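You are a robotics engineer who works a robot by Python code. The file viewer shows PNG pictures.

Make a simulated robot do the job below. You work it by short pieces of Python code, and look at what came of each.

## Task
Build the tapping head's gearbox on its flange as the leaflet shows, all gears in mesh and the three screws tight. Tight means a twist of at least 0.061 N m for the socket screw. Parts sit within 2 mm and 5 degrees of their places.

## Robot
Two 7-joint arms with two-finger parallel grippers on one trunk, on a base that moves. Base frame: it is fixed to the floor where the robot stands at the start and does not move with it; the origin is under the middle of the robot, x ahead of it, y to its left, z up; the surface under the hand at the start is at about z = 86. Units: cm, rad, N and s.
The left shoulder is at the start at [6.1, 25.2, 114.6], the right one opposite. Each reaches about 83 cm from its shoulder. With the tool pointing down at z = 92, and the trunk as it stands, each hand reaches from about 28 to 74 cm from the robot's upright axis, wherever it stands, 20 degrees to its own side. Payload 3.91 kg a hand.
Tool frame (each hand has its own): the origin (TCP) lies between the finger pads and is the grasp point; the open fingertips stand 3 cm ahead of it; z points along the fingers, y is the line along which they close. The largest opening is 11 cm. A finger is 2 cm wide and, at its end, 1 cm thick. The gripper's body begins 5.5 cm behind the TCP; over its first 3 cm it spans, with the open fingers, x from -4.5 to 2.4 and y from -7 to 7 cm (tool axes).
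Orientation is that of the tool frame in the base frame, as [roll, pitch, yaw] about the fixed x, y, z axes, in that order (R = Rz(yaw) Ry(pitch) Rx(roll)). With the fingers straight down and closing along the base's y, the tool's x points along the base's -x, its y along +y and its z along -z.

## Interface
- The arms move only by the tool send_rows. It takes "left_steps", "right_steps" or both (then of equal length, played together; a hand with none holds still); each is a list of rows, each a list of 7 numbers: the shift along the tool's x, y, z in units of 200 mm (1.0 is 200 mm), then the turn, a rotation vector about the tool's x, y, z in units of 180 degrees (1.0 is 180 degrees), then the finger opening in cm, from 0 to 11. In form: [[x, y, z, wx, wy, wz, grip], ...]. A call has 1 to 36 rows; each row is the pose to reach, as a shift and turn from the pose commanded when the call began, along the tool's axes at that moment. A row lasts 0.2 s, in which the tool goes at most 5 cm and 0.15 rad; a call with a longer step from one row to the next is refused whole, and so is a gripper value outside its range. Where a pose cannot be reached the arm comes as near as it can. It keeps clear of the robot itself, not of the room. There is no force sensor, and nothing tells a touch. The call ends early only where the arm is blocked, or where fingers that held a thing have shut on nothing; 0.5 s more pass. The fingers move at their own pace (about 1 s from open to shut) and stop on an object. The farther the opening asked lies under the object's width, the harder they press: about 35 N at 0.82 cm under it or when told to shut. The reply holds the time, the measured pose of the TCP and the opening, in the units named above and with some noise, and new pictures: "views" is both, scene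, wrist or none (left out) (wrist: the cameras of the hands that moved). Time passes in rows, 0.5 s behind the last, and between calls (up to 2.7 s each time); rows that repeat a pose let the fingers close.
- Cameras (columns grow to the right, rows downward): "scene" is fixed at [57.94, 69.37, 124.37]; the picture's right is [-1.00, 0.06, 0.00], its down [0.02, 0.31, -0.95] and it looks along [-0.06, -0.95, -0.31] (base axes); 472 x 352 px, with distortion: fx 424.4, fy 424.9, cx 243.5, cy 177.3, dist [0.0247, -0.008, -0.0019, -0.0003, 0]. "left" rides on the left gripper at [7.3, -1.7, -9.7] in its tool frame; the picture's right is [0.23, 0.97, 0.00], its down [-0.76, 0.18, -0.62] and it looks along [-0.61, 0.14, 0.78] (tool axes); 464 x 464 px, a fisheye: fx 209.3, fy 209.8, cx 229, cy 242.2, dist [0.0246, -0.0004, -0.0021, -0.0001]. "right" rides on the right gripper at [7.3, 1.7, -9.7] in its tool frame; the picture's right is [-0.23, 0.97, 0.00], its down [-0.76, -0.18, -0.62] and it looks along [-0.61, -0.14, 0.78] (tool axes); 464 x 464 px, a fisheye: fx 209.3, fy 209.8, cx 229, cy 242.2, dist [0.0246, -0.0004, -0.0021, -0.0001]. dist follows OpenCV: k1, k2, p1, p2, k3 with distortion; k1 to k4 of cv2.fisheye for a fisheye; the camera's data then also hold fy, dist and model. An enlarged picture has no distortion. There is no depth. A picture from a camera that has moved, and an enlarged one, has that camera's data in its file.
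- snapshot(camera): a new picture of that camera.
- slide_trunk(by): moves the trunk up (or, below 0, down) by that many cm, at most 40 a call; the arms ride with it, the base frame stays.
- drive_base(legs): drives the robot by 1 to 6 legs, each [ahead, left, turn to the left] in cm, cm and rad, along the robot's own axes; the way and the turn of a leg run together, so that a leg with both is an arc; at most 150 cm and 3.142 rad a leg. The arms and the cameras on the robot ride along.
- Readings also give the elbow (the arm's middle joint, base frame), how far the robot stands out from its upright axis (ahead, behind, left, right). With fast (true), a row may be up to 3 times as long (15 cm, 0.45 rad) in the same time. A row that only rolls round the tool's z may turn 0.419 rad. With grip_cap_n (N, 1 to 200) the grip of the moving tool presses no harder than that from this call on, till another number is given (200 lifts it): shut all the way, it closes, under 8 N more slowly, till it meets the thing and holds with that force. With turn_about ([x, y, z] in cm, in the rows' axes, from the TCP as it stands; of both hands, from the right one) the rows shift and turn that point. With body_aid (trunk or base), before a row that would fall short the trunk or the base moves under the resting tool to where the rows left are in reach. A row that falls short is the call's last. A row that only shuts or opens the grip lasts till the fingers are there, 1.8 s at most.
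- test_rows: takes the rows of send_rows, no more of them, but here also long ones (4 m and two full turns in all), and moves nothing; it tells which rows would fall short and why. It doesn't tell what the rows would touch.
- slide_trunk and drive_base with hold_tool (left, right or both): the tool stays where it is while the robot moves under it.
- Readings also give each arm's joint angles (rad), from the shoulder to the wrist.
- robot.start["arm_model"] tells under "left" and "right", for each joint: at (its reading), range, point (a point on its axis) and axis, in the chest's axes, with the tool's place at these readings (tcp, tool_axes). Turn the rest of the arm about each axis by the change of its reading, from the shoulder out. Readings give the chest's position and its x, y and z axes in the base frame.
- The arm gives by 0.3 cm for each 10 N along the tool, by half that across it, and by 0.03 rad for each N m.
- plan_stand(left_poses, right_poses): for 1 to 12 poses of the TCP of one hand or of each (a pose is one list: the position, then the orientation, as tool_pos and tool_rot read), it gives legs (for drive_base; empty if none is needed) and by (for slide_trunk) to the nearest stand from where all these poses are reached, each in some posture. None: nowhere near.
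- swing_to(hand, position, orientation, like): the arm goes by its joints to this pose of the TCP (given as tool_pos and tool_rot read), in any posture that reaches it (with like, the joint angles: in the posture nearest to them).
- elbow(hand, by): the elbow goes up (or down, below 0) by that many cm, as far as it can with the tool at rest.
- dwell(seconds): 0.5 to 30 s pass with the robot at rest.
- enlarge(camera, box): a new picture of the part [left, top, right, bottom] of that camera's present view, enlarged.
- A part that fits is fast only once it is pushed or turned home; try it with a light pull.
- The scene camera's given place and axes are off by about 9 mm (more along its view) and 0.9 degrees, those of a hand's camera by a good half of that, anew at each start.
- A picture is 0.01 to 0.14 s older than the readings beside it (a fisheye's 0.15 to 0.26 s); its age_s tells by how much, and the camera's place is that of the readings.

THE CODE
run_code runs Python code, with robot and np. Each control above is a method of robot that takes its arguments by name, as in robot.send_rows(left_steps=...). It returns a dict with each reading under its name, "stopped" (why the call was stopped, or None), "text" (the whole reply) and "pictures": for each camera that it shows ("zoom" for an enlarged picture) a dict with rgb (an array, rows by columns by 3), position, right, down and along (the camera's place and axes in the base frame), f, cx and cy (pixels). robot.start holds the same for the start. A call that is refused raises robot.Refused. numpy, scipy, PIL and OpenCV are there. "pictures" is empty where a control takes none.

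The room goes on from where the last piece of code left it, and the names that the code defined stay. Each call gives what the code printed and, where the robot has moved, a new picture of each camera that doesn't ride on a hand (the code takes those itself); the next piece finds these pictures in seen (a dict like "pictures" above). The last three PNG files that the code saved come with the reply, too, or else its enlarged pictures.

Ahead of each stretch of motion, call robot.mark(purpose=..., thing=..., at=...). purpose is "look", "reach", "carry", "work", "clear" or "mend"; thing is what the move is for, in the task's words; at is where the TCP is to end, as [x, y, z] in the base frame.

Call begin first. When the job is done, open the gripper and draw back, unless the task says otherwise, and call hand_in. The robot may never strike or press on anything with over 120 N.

Request:
begin()

```text
The code runs in /workdir/runs/start0.
time: 0.0
left_tool_pos: [43.05, 3.21, 114.32]
left_tool_rot: [3.14, 0.0, -3.141]
left_grip_width: 11.02
left_joint angles: [2.278, 0.288, -1.306, 1.691, -1.274, 1.866, -1.662]
left_elbow: [37.5, 32.06, 123.57]
right_tool_pos: [28.16, -32.76, 123.68]
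right_tool_rot: [3.141, 0.001, 3.14]
right_grip_width: 10.97
right_joint angles: [0.56, 2.11, 0.627, 2.126, -0.702, 1.801, -2.327]
right_elbow: [6.79, -52.81, 133.68]
trunk travel left (down, up): [-40.9, 10.5]
robot x, y, heading: [0.03, -0.13, -0.002]
stands out: [48.0, 28.7, 38.4, 60.9]
chest position: [4.33, -0.14, 115.44]
chest axes: [[0.8997, 0.0, -0.4366], [0.0, 1.0, 0.0], [0.4366, 0.0, 0.8997]]
at 0 s; pictures: scene
```

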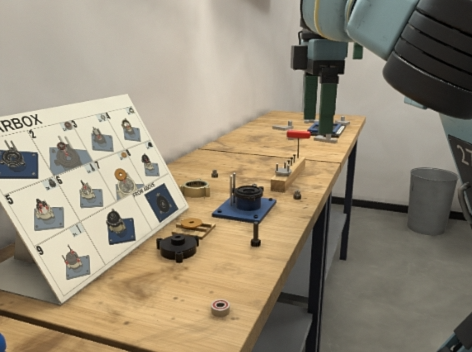

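```python
from PIL import Image
import json
def save(p,name,scale=1):
    im=Image.fromarray(p['rgb'])
    if scale!=1: im=im.resize((int(im.width*scale),int(im.height*scale)),Image.LANCZOS)
    im.save(name)
print({k:(v if k not in('pictures',) else None) for k,v in robot.start.items()})
l=robot.snapshot(camera='left'); save(l['pictures']['left'],'l.png',2)
r=robot.snapshot(camera='right'); save(r['pictures']['right'],'r.png',2)
print(l['text'])
z=robot.enlarge(camera='scene',box=[0,85,200,310]); print(z['text']); 
print({k:(v if k!='rgb' else v.shape) for k,v in z['pictures']['zoom'].items()})
save(z['pictures']['zoom'],'z.png')
```

```text
{'stopped': None, 'text': 'time: 0.0\nleft_tool_pos: [43.05, 3.21, 114.32]\nleft_tool_rot: [3.14, 0.0, -3.141]\nleft_grip_width: 11.02\nleft_joint angles: [2.278, 0.288, -1.306, 1.691, -1.274, 1.866, -1.662]\nleft_elbow: [37.5, 32.06, 123.57]\nright_tool_pos: [28.16, -32.76, 123.68]\nright_tool_rot: [3.141, 0.001, 3.14]\nright_grip_width: 10.97\nright_joint angles: [0.56, 2.11, 0.627, 2.126, -0.702, 1.801, -2.327]\nright_elbow: [6.79, -52.81, 133.68]\ntrunk travel left (down, up): [-40.9, 10.5]\nrobot x, y, heading: [0.03, -0.13, -0.002]\nstands out: [48.0, 28.7, 38.4, 60.9]\nchest position: [4.33, -0.14, 115.44]\nchest axes: [[0.8997, 0.0, -0.4366], [0.0, 1.0, 0.0], [0.4366, 0.0, 0.8997]]', 'time': 0.0, 'left_tool_pos': [43.05, 3.21, 114.32], 'left_tool_rot': [3.14, 0.0, -3.141], 'left_grip_width': 11.02, 'left_joint angles': [2.278, 0.288, -1.306, 1.691, -1.274, 1.866, -1.662], 'left_elbow': [37.5, 32.06, 123.57], 'right_tool_pos': [28.16, -32.76, 123.68], 'right_tool_rot': [3.141, 0.001, 3.14], 'right_grip_width': 10.97, 'right_joint angles': [0.56, 2.11, 0.627, 2.126, -0.702, 1.801, -2.327], 'right_elbow': [6.79, -52.81, 133.68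], 'trunk travel left (down, up)': [-40.9, 10.5], 'robot x, y, heading': [0.03, -0.13, -0.002], 'stands out': [48.0, 28.7, 38.4, 60.9], 'chest position': [4.33, -0.14, 115.44], 'chest axes': [[0.8997, 0.0, -0.4366], [0.0, 1.0, 0.0], [0.4366, 0.0, 0.8997]], 'pictures': None, 'arm_model': {'left': {'at': [2.27818, 0.28711, -1.30568, 1.69035, -1.27444, 1.86646, -1.66086], 'range': [[-1.15192, 2.96706], [-0.40143, 2.56563], [-2.56563, 2.56563], [0.03491, 2.51327], [-2.86234, 2.86234], [-2.00713, 2.00713], [-3.00197, 3.00197]], 'point': [[2.0, 18.2, 0.0], [2.0, 25.2, 0.0], [9.28, 28.03, 6.22], [26.37, 31.85, 21.87], [28.07, 23.0, 26.81], [27.03, 3.09, 33.07], [29.43, 3.09, 28.12]], 'axis': [[0.0, -1.0, 0.0], [-0.6499, 0.0, 0.7601], [-0.7289, -0.2832, -0.6233], [0.6836, -0.2513, -0.6853], [0.0498, 0.9527, -0.2997], [0.8961, 0.0899, 0.4347], [-0.4365, 0.0, 0.8997]], 'slides': [False, False, False, False, False, False, False], 'tcp': [35.32, 3.09, 15.98], 'tool_axes': [[-0.8997, -0.0001, -0.4365], [-0.0001, 1.0, 0.0], [0.4365, 0.0, -0.8997]]}, 'right': {'at': [0.55938, 2.10993, 0.62605, 2.12599, -0.70232, 1.80205, -2.326], 'range': [[-1.15192, 2.96706], [-0.40143, 2.56563], [-2.56563, 2.56563], [0.03491, 2.51327], [-2.86234, 2.86234], [-2.00713, 2.00713], [-3.00197, 3.00197]], 'point': [[2.0, -18.2, 0.0], [2.0, -25.2, 0.0], [-0.72, -33.77, 4.34], [-5.81, -52.86, 17.05], [-0.92, -47.61, 24.41], [9.54, -32.82, 34.82], [11.94, -32.82, 29.87]], 'axis': [[0.0, -1.0, 0.0], [-0.8476, 0.0, -0.5307], [-0.2725, -0.8581, 0.4352], [-0.8657, 0.4161, 0.2784], [0.5005, 0.708, 0.4983], [-0.6542, 0.6863, -0.318], [0.4373, 0.0001, -0.8993]], 'slides': [False, False, False, False, False, False, False], 'tcp': [17.85, -32.82, 17.73], 'tool_axes': [[-0.8993, 0.0012, -0.4373], [0.001, 1.0, 0.0007], [0.4373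, 0.0001, -0.8993]]}}}
taken
1.56 times; it has an f, cx and cy of its own
{'position': array([ 57.94,  69.37, 124.37]), 'right': array([-0.9982,  0.0598,  0.    ]), 'down': array([ 0.0183,  0.3053, -0.9521]), 'along': array([-0.0569, -0.9504, -0.3058]), 'f': 663.5, 'cx': 380.7, 'cy': 143.6, 'age_s': 0.034, 'rgb': (351, 472, 3)}
at 0 s; pictures: l.png, r.png, z.png
```

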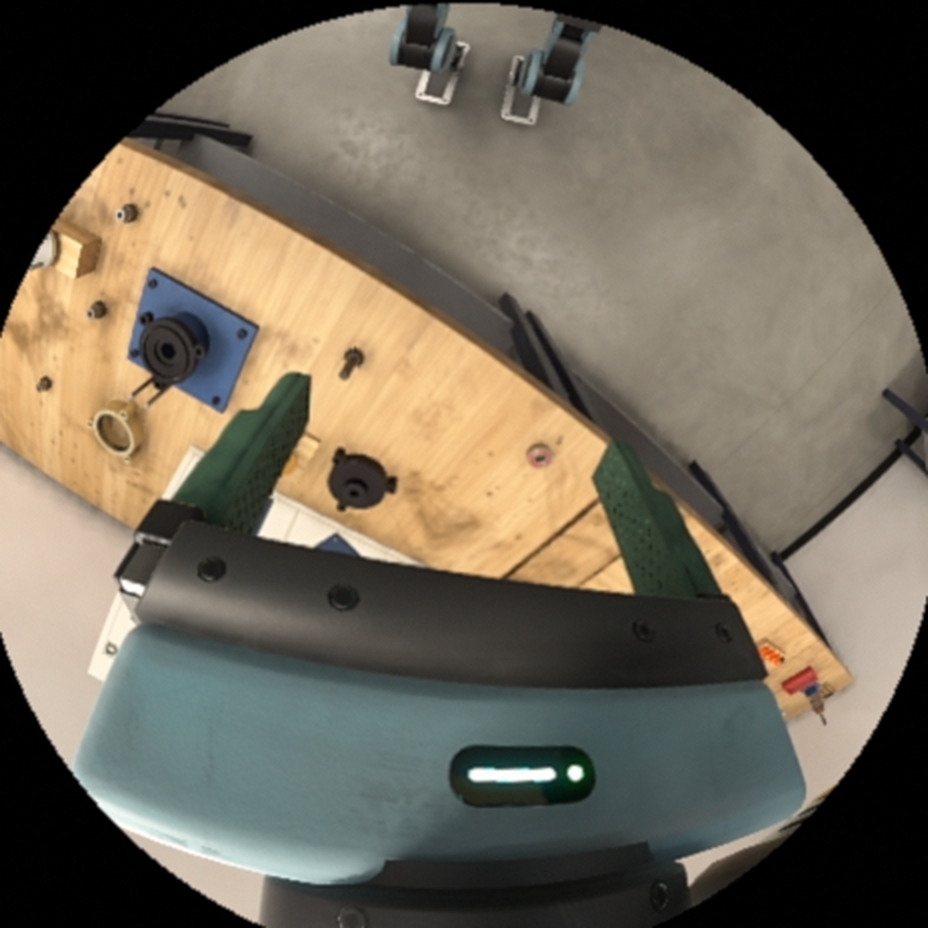

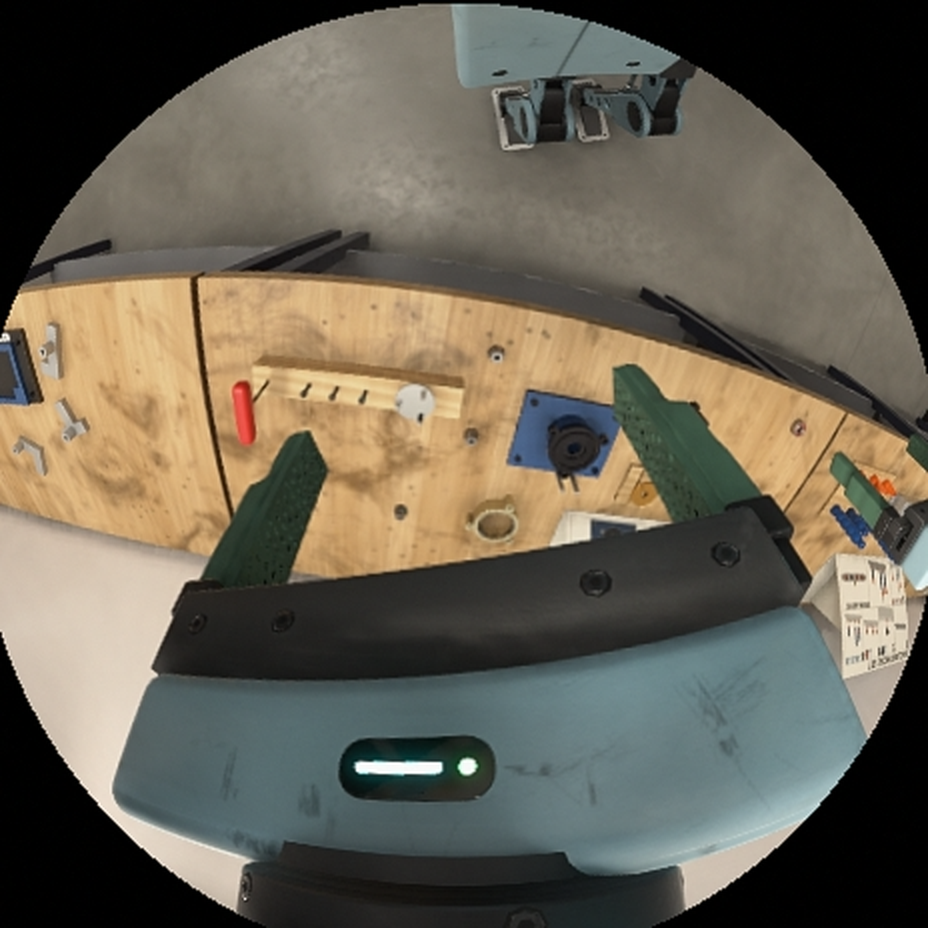

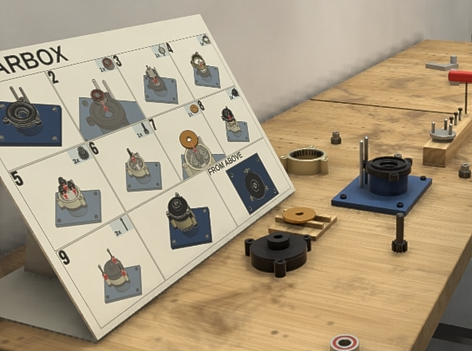

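```python
def zoom(cam,cx,cy,w,h=None):
    if h is None: h = w*352/472 if cam=='scene' else w
    r=robot.enlarge(camera=cam,box=[cx-w/2,cy-h/2,cx+w/2,cy+h/2])
    return r['pictures']['zoom']
def grid(ps,name,cols=2,scale=2):
    ims=[Image.fromarray(p['rgb'] if isinstance(p,dict) else p) for p in ps]
    w=max(i.width for i in ims);h=max(i.height for i in ims)
    rows=(len(ims)+cols-1)//cols
    G=Image.new('RGB',(int(w*scale)*cols,int(h*scale)*rows))
    for k,i in enumerate(ims):
        G.paste(i.resize((int(i.width*scale),int(i.height*scale)),Image.LANCZOS),((k%cols)*int(w*scale),(k//cols)*int(h*scale)))
    G.save(name)
cs=[(39,155),(62,150),(98,135),(128,125),(40,208),(85,190),(122,180),(150,162),(72,258),(118,225),(160,203)]
ps=[zoom('scene',x,y,78) for x,y in cs]
grid(ps[:4],'a.png');grid(ps[4:8],'b.png');grid(ps[8:],'c.png')
```

```text
at 0 s; pictures: a.png, b.png, c.png
```

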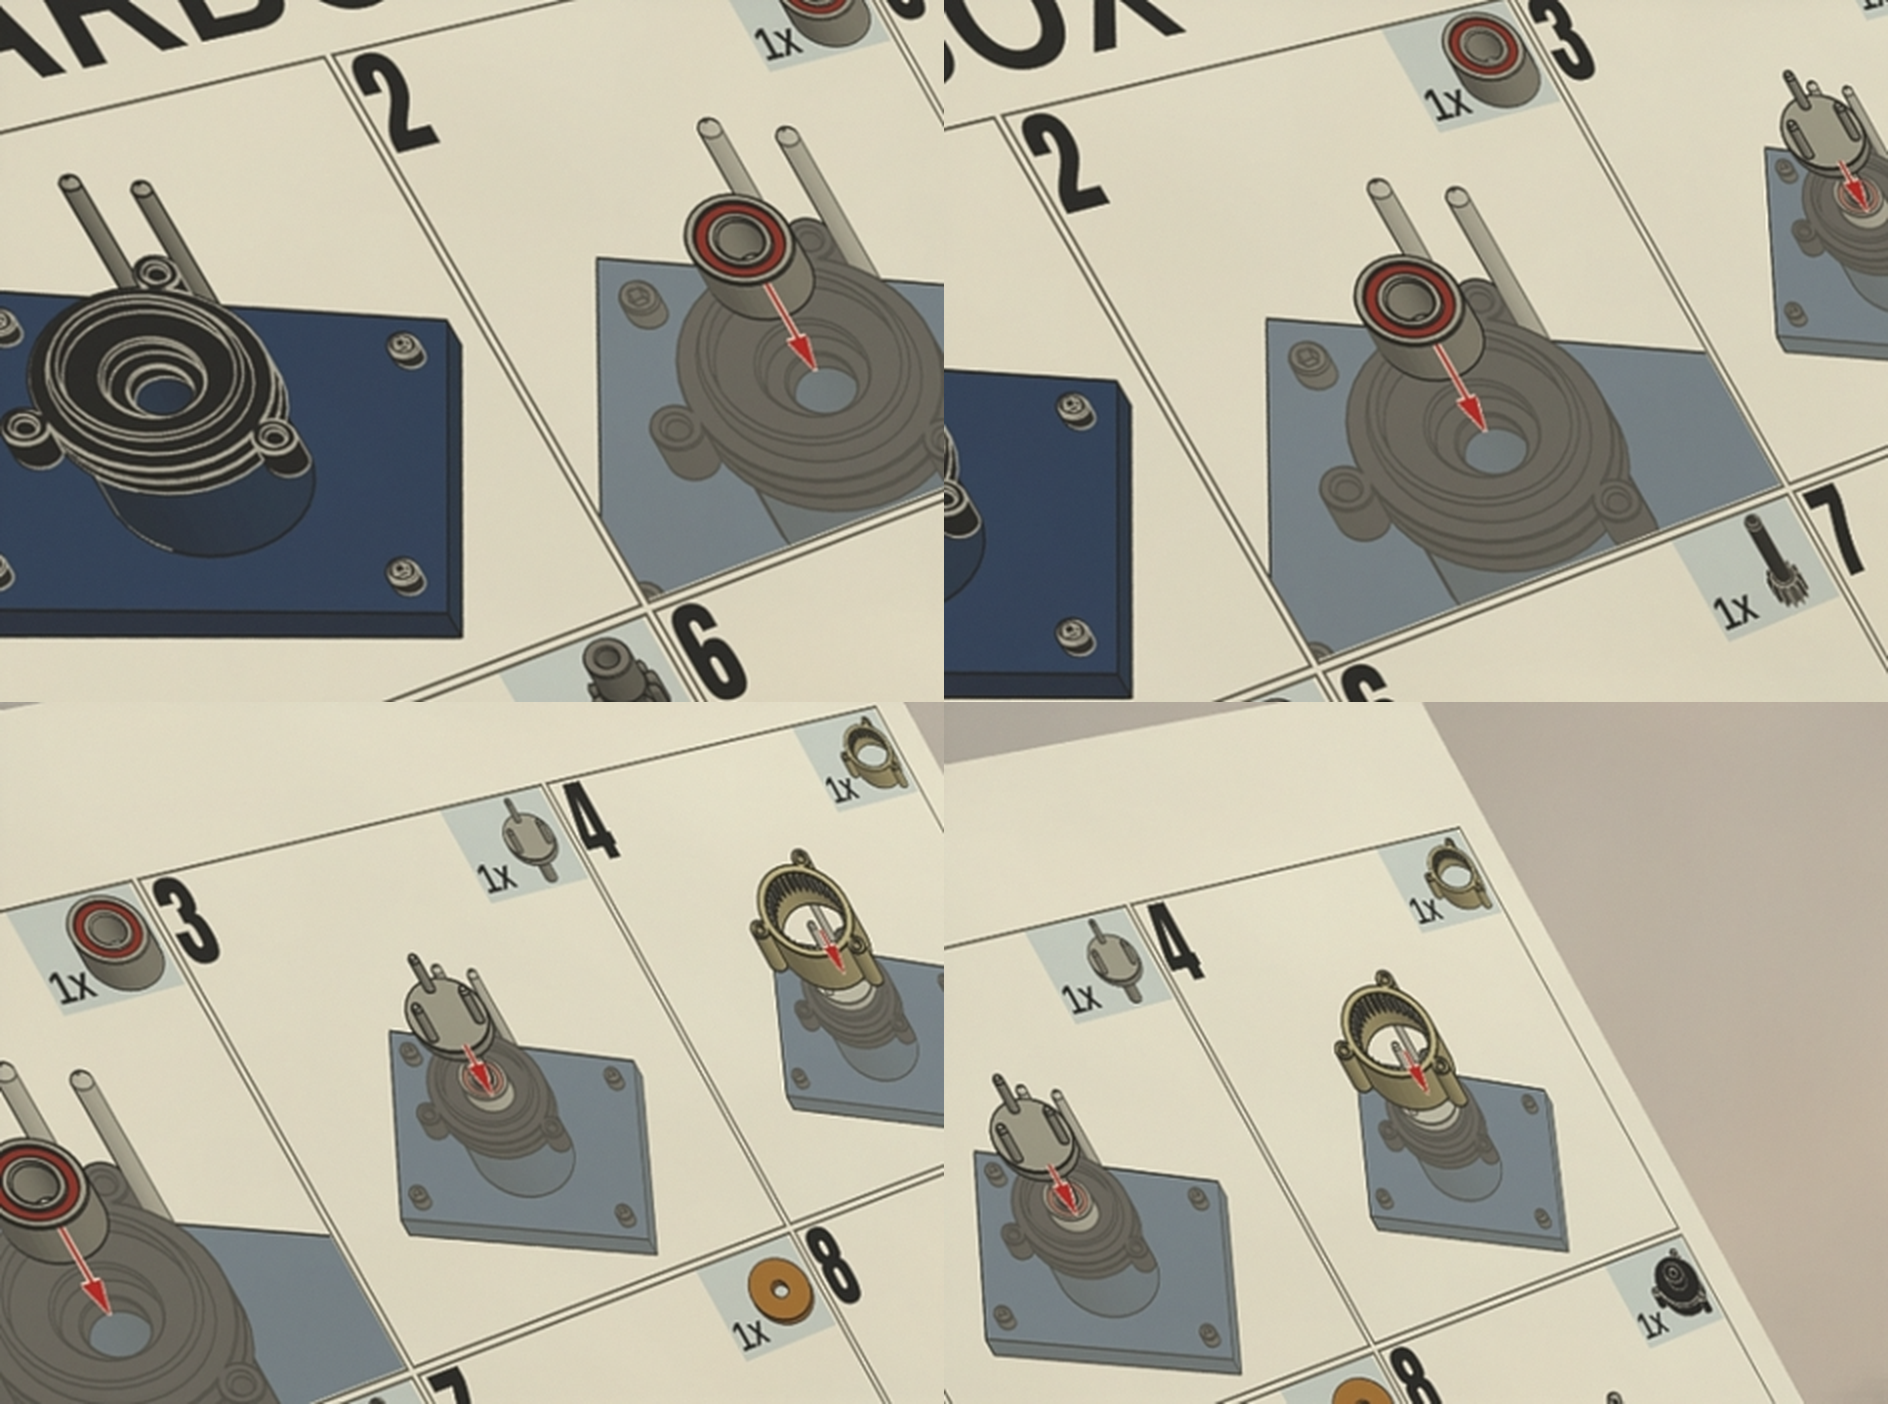

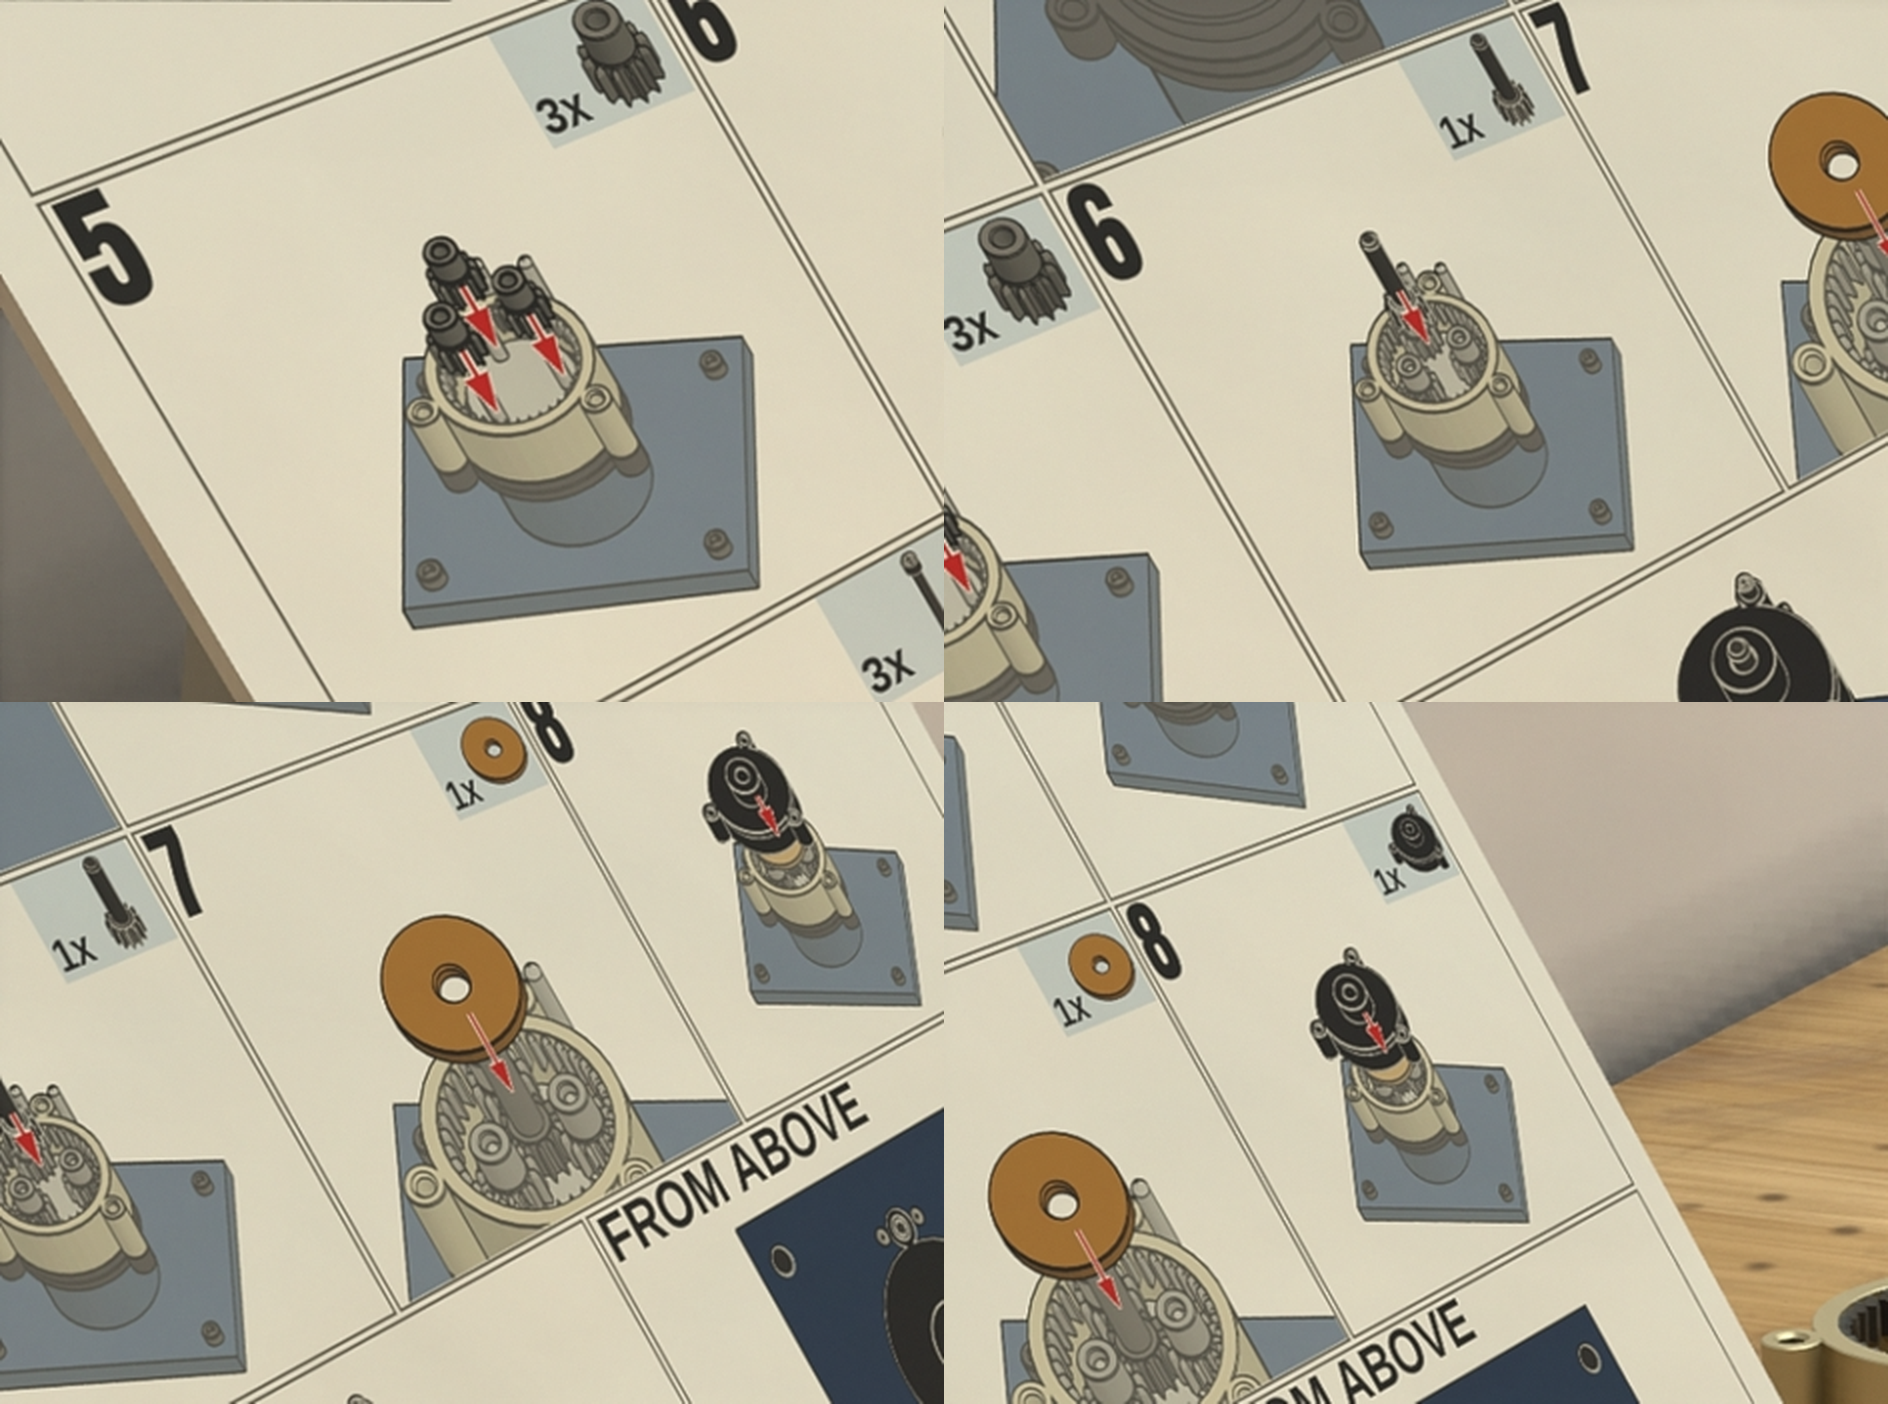

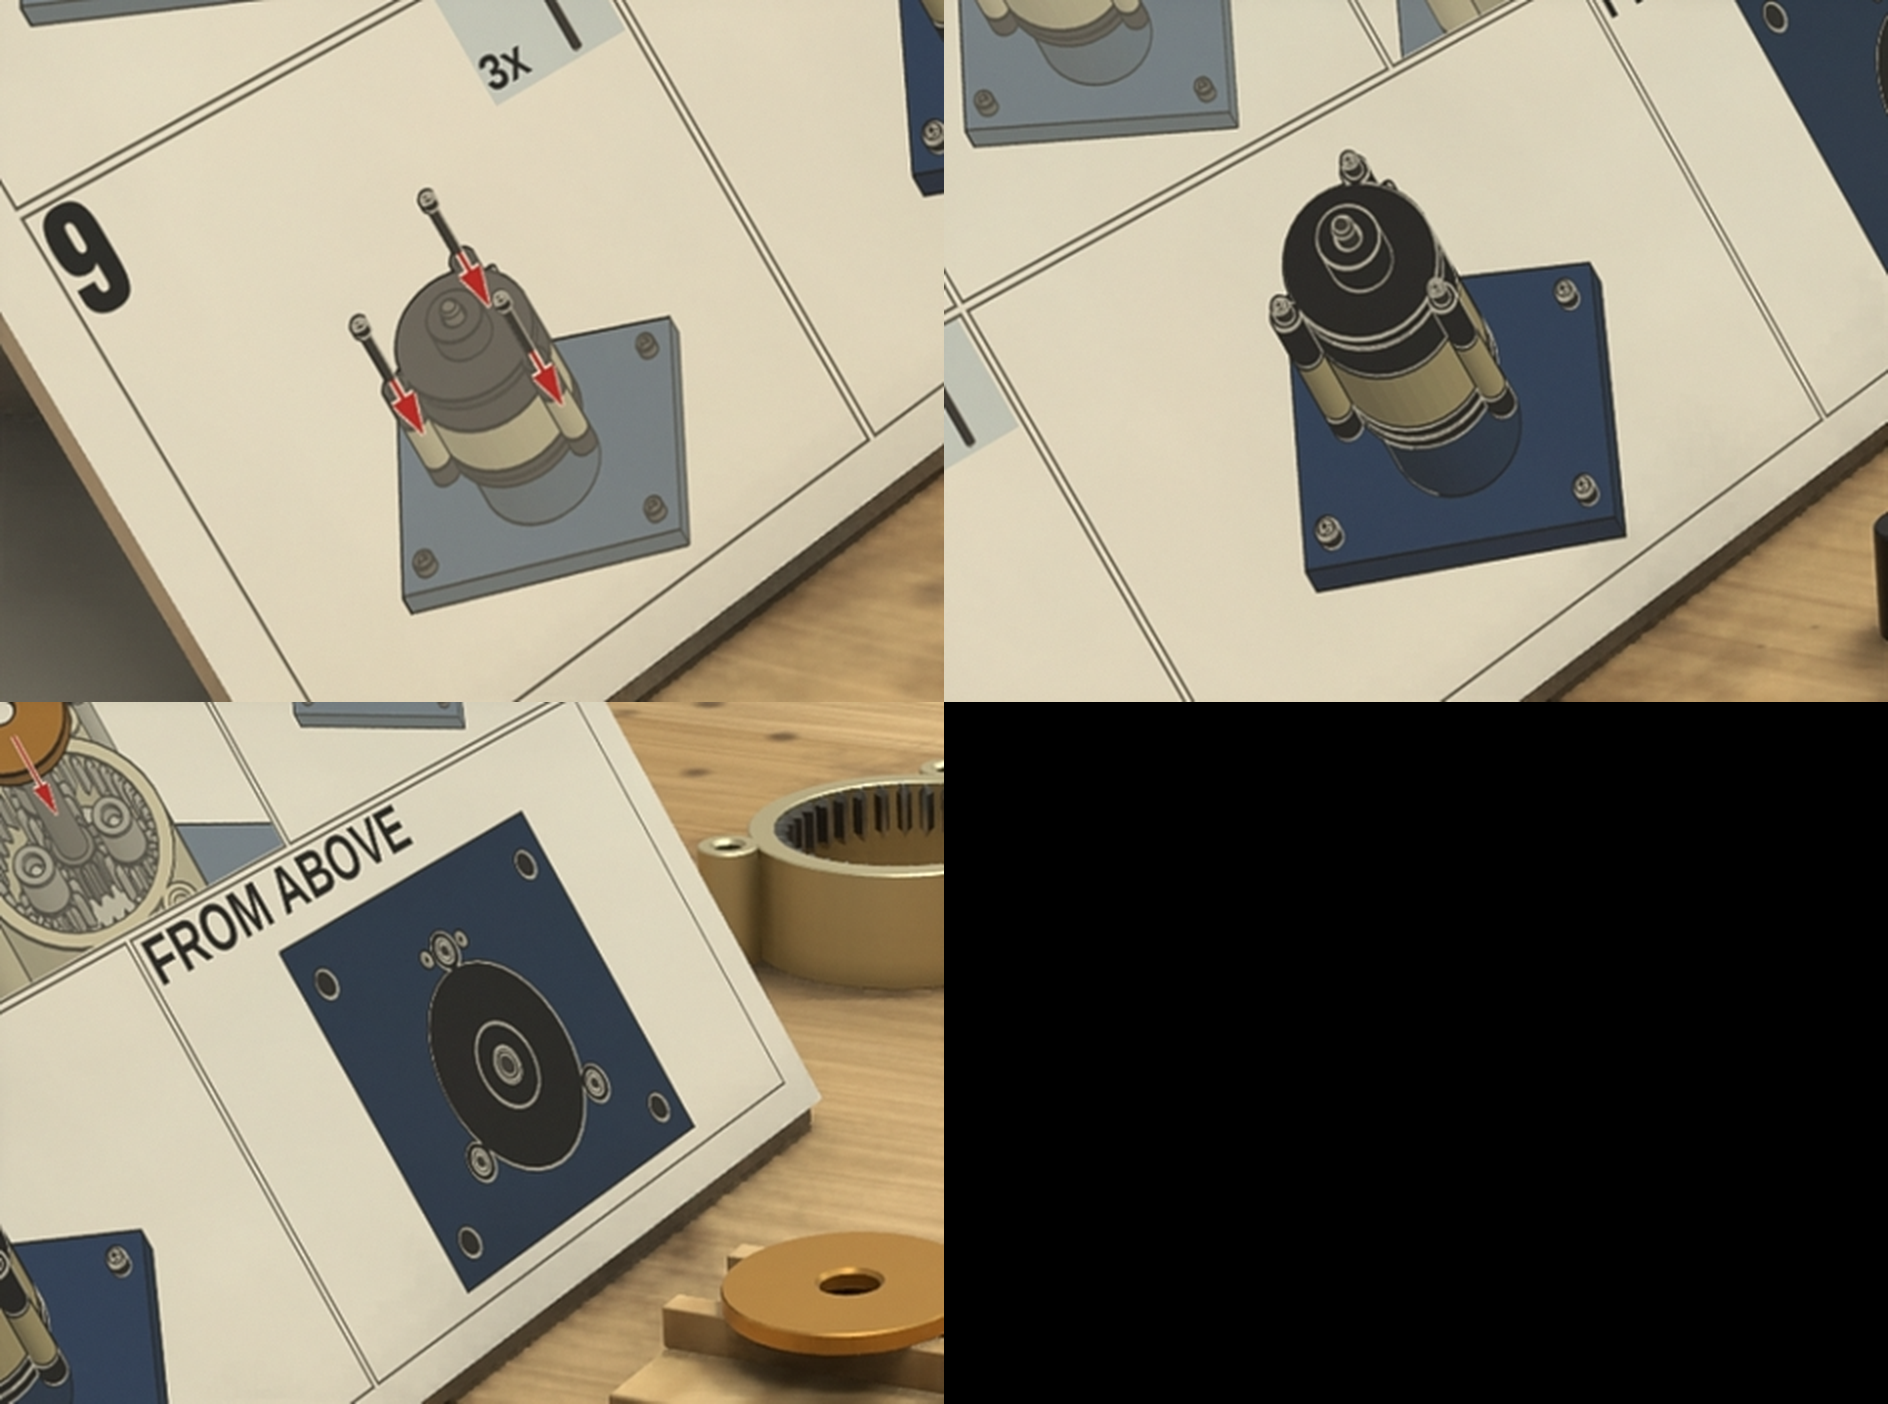

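```python
cs=[(245,198),(290,160),(205,185),(185,237),(255,235),(220,307)]
S0=[zoom('scene',x,y,78) for x,y in cs]
grid(S0[:4],'a.png');grid(S0[4:],'b.png')
```

```text
at 0 s; pictures: a.png, b.png
```

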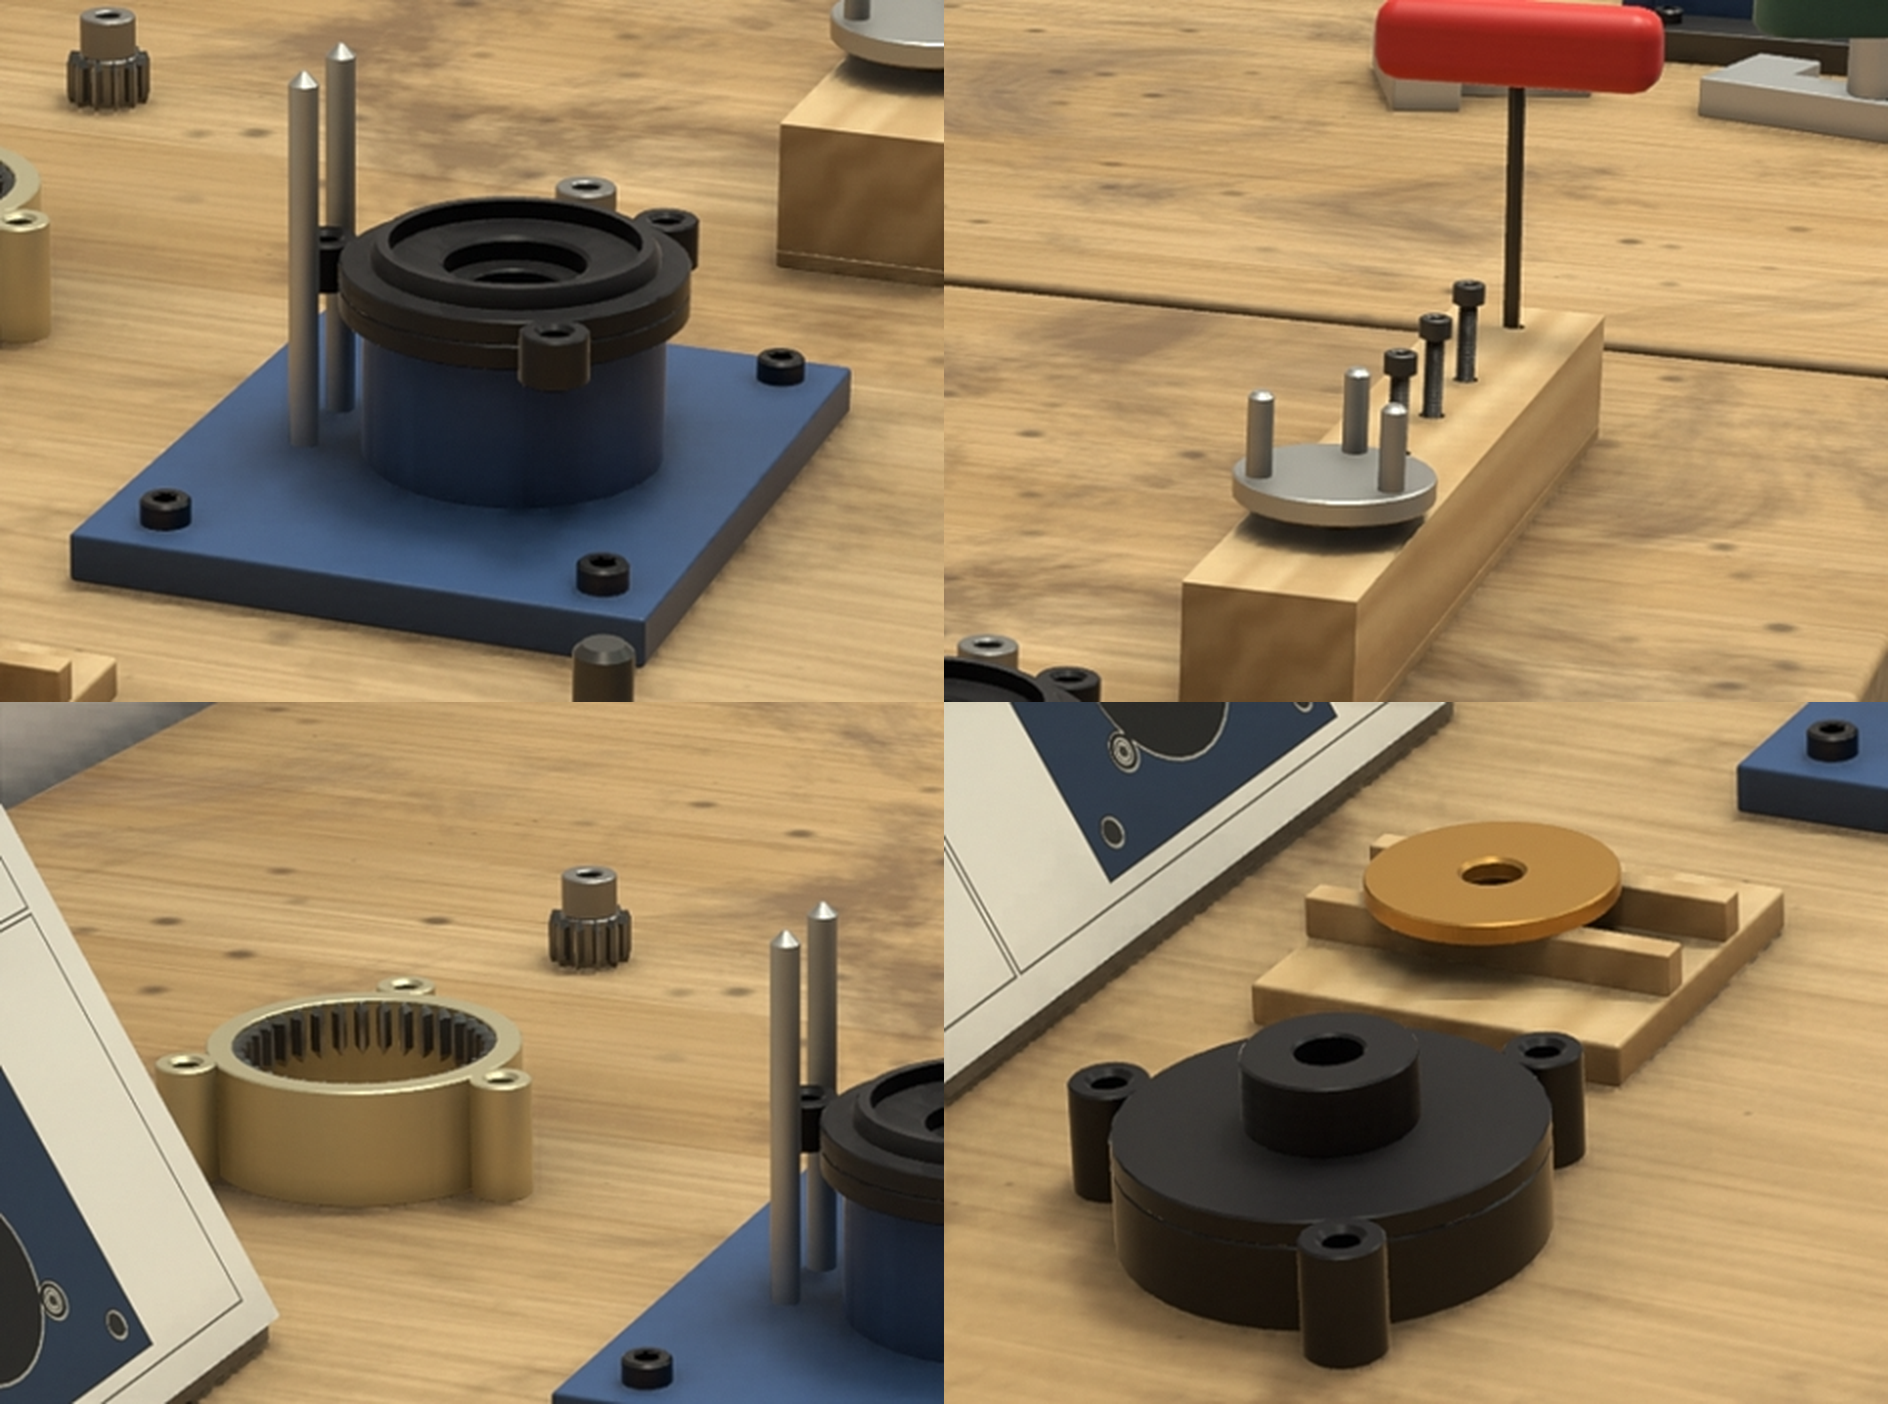

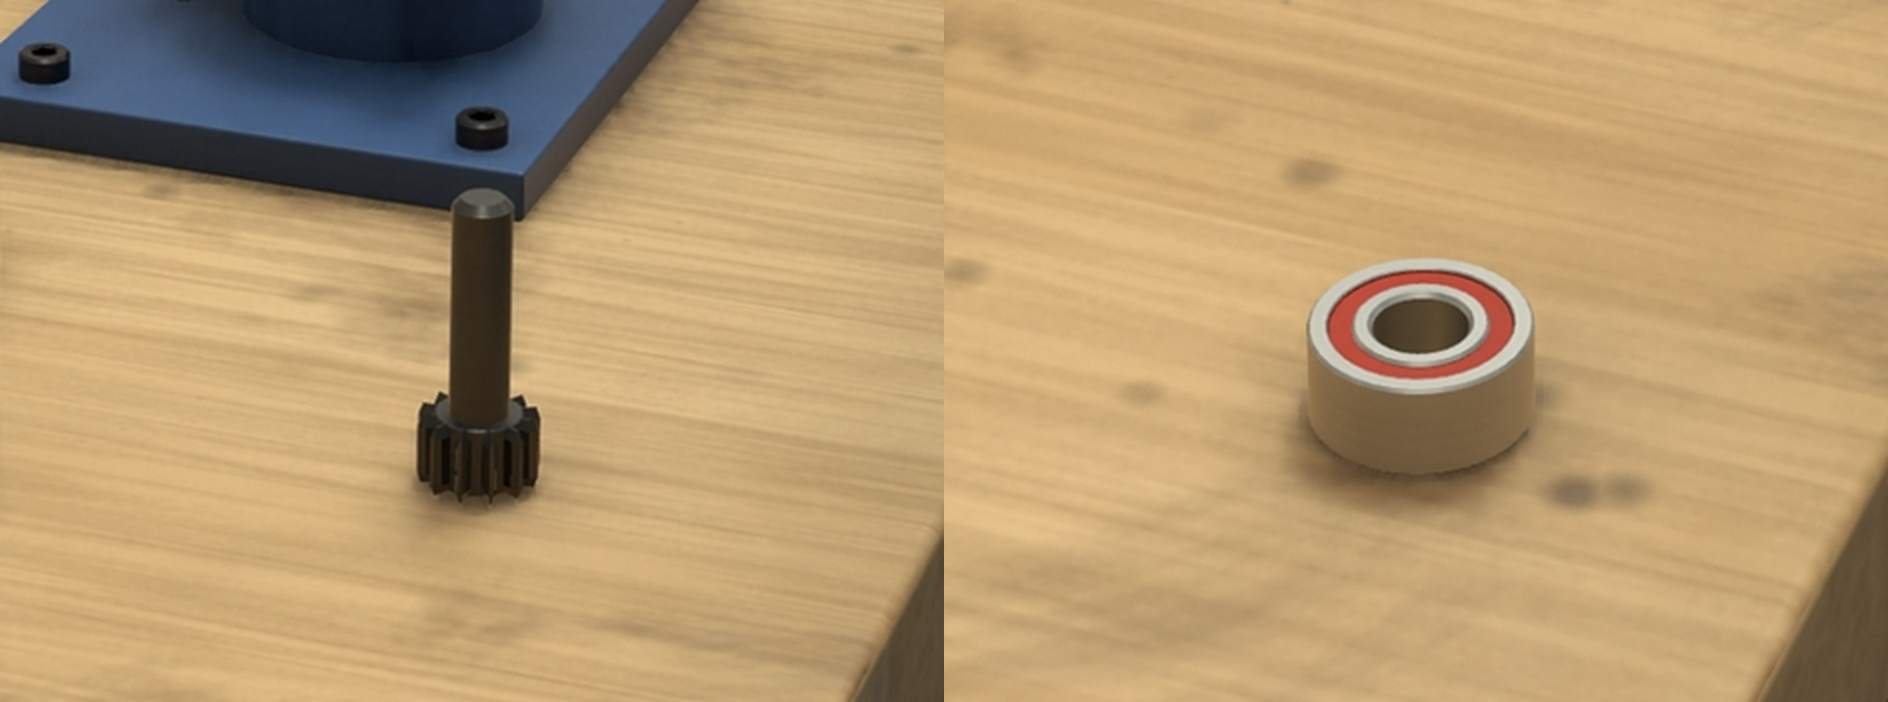

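```python
print(l.keys()); print({k:(v if k!='rgb' else v.shape) for k,v in l['pictures']['left'].items()})
print({k:(v if k!='rgb' else v.shape) for k,v in r['pictures']['right'].items()})
L0=[zoom('left',x,y,w) for x,y,w in [(90,175,77),(175,200,77),(265,228,77),(165,235,77),(55,200,77),(50,130,77)]]
R0=[zoom('right',x,y,w) for x,y,w in [(280,220,77),(215,200,77),(150,200,77),(230,250,77)]]
for p in L0+R0: print({k:(v if k!='rgb' else v.shape) for k,v in p.items()})
grid(L0,'a.png',3,1.4);grid(R0,'b.png',2,1.4)
```

```text
dict_keys(['stopped', 'text', 'taken', 'pictures'])
{'position': array([ 35.77,   1.31, 124.23]), 'right': array([-2.288e-01,  9.735e-01,  3.000e-04]), 'down': array([0.7612, 0.1786, 0.6235]), 'along': array([ 0.6069,  0.1428, -0.7818]), 'f': 209.3, 'cx': 229.0, 'cy': 242.2, 'fy': 209.8, 'dist': array([ 0.0246, -0.0004, -0.0021, -0.0001]), 'model': 'fisheye', 'age_s': 0.227, 'rgb': (464, 464, 3)}
{'position': array([ 20.74, -31.14, 133.36]), 'right': array([2.283e-01, 9.736e-01, 6.000e-04]), 'down': array([ 0.7615, -0.179 ,  0.6229]), 'along': array([ 0.6066, -0.1417, -0.7823]), 'f': 209.3, 'cx': 229.0, 'cy': 242.2, 'fy': 209.8, 'dist': array([ 0.0246, -0.0004, -0.0021, -0.0001]), 'model': 'fisheye', 'age_s': 0.196, 'rgb': (464, 464, 3)}
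{'position': array([ 35.77,   1.31, 124.23]), 'right': array([-2.288e-01,  9.735e-01,  3.000e-04]), 'down': array([0.7612, 0.1786, 0.6235]), 'along': array([ 0.6069,  0.1428, -0.7818]), 'f': 641.6, 'cx': 798.1, 'cy': 516.4, 'age_s': 0.227, 'rgb': (464, 464, 3)}
{'position': array([ 35.77,   1.31, 124.23]), 'right': array([-2.288e-01,  9.735e-01,  3.000e-04]), 'down': array([0.7612, 0.1786, 0.6235]), 'along': array([ 0.6069,  0.1428, -0.7818]), 'f': 1102.2, 'cx': 545.8, 'cy': 479.3, 'age_s': 0.227, 'rgb': (464, 464, 3)}
{'position': array([ 35.77,   1.31, 124.23]), 'right': array([-2.288e-01,  9.735e-01,  3.000e-04]), 'down': array([0.7612, 0.1786, 0.6235]), 'along': array([ 0.6069,  0.1428, -0.7818]), 'f': 1188.1, 'cx': 14.3, 'cy': 318.3, 'age_s': 0.227, 'rgb': (464, 464, 3)}
{'position': array([ 35.77,   1.31, 124.23]), 'right': array([-2.288e-01,  9.735e-01,  3.000e-04]), 'down': array([0.7612, 0.1786, 0.6235]), 'along': array([ 0.6069,  0.1428, -0.7818]), 'f': 1116.8, 'cx': 600.6, 'cy': 274.7, 'age_s': 0.227, 'rgb': (464, 464, 3)}
{'position': array([ 35.77,   1.31, 124.23]), 'right': array([-2.288e-01,  9.735e-01,  3.000e-04]), 'down': array([0.7612, 0.1786, 0.6235]), 'along': array([ 0.6069,  0.1428, -0.7818]), 'f': 502.7, 'cx': 839.0, 'cy': 395.8, 'age_s': 0.227, 'rgb': (464, 464, 3)}
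{'position': array([ 35.77,   1.31, 124.23]), 'right': array([-2.288e-01,  9.735e-01,  3.000e-04]), 'down': array([0.7612, 0.1786, 0.6235]), 'along': array([ 0.6069,  0.1428, -0.7818]), 'f': 270.6, 'cx': 580.2, 'cy': 580.2, 'age_s': 0.227, 'rgb': (464, 464, 3)}
{'position': array([ 20.74, -31.14, 133.36]), 'right': array([2.283e-01, 9.736e-01, 6.000e-04]), 'down': array([ 0.7615, -0.179 ,  0.6229]), 'along': array([ 0.6066, -0.1417, -0.7823]), 'f': 1140.2, 'cx': -68.3, 'cy': 364.8, 'age_s': 0.196, 'rgb': (464, 464, 3)}
{'position': array([ 20.74, -31.14, 133.36]), 'right': array([2.283e-01, 9.736e-01, 6.000e-04]), 'down': array([ 0.7615, -0.179 ,  0.6229]), 'along': array([ 0.6066, -0.1417, -0.7823]), 'f': 1177.1, 'cx': 317.5, 'cy': 484.7, 'age_s': 0.196, 'rgb': (464, 464, 3)}
{'position': array([ 20.74, -31.14, 133.36]), 'right': array([2.283e-01, 9.736e-01, 6.000e-04]), 'down': array([ 0.7615, -0.179 ,  0.6229]), 'along': array([ 0.6066, -0.1417, -0.7823]), 'f': 1003.5, 'cx': 660.0, 'cy': 466.9, 'age_s': 0.196, 'rgb': (464, 464, 3)}
{'position': array([ 20.74, -31.14, 133.36]), 'right': array([2.283e-01, 9.736e-01, 6.000e-04]), 'down': array([ 0.7615, -0.179 ,  0.6229]), 'along': array([ 0.6066, -0.1417, -0.7823]), 'f': 1228.4, 'cx': 225.8, 'cy': 183.9, 'age_s': 0.196, 'rgb': (464, 464, 3)}
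at 0 s; pictures: a.png, b.png
```

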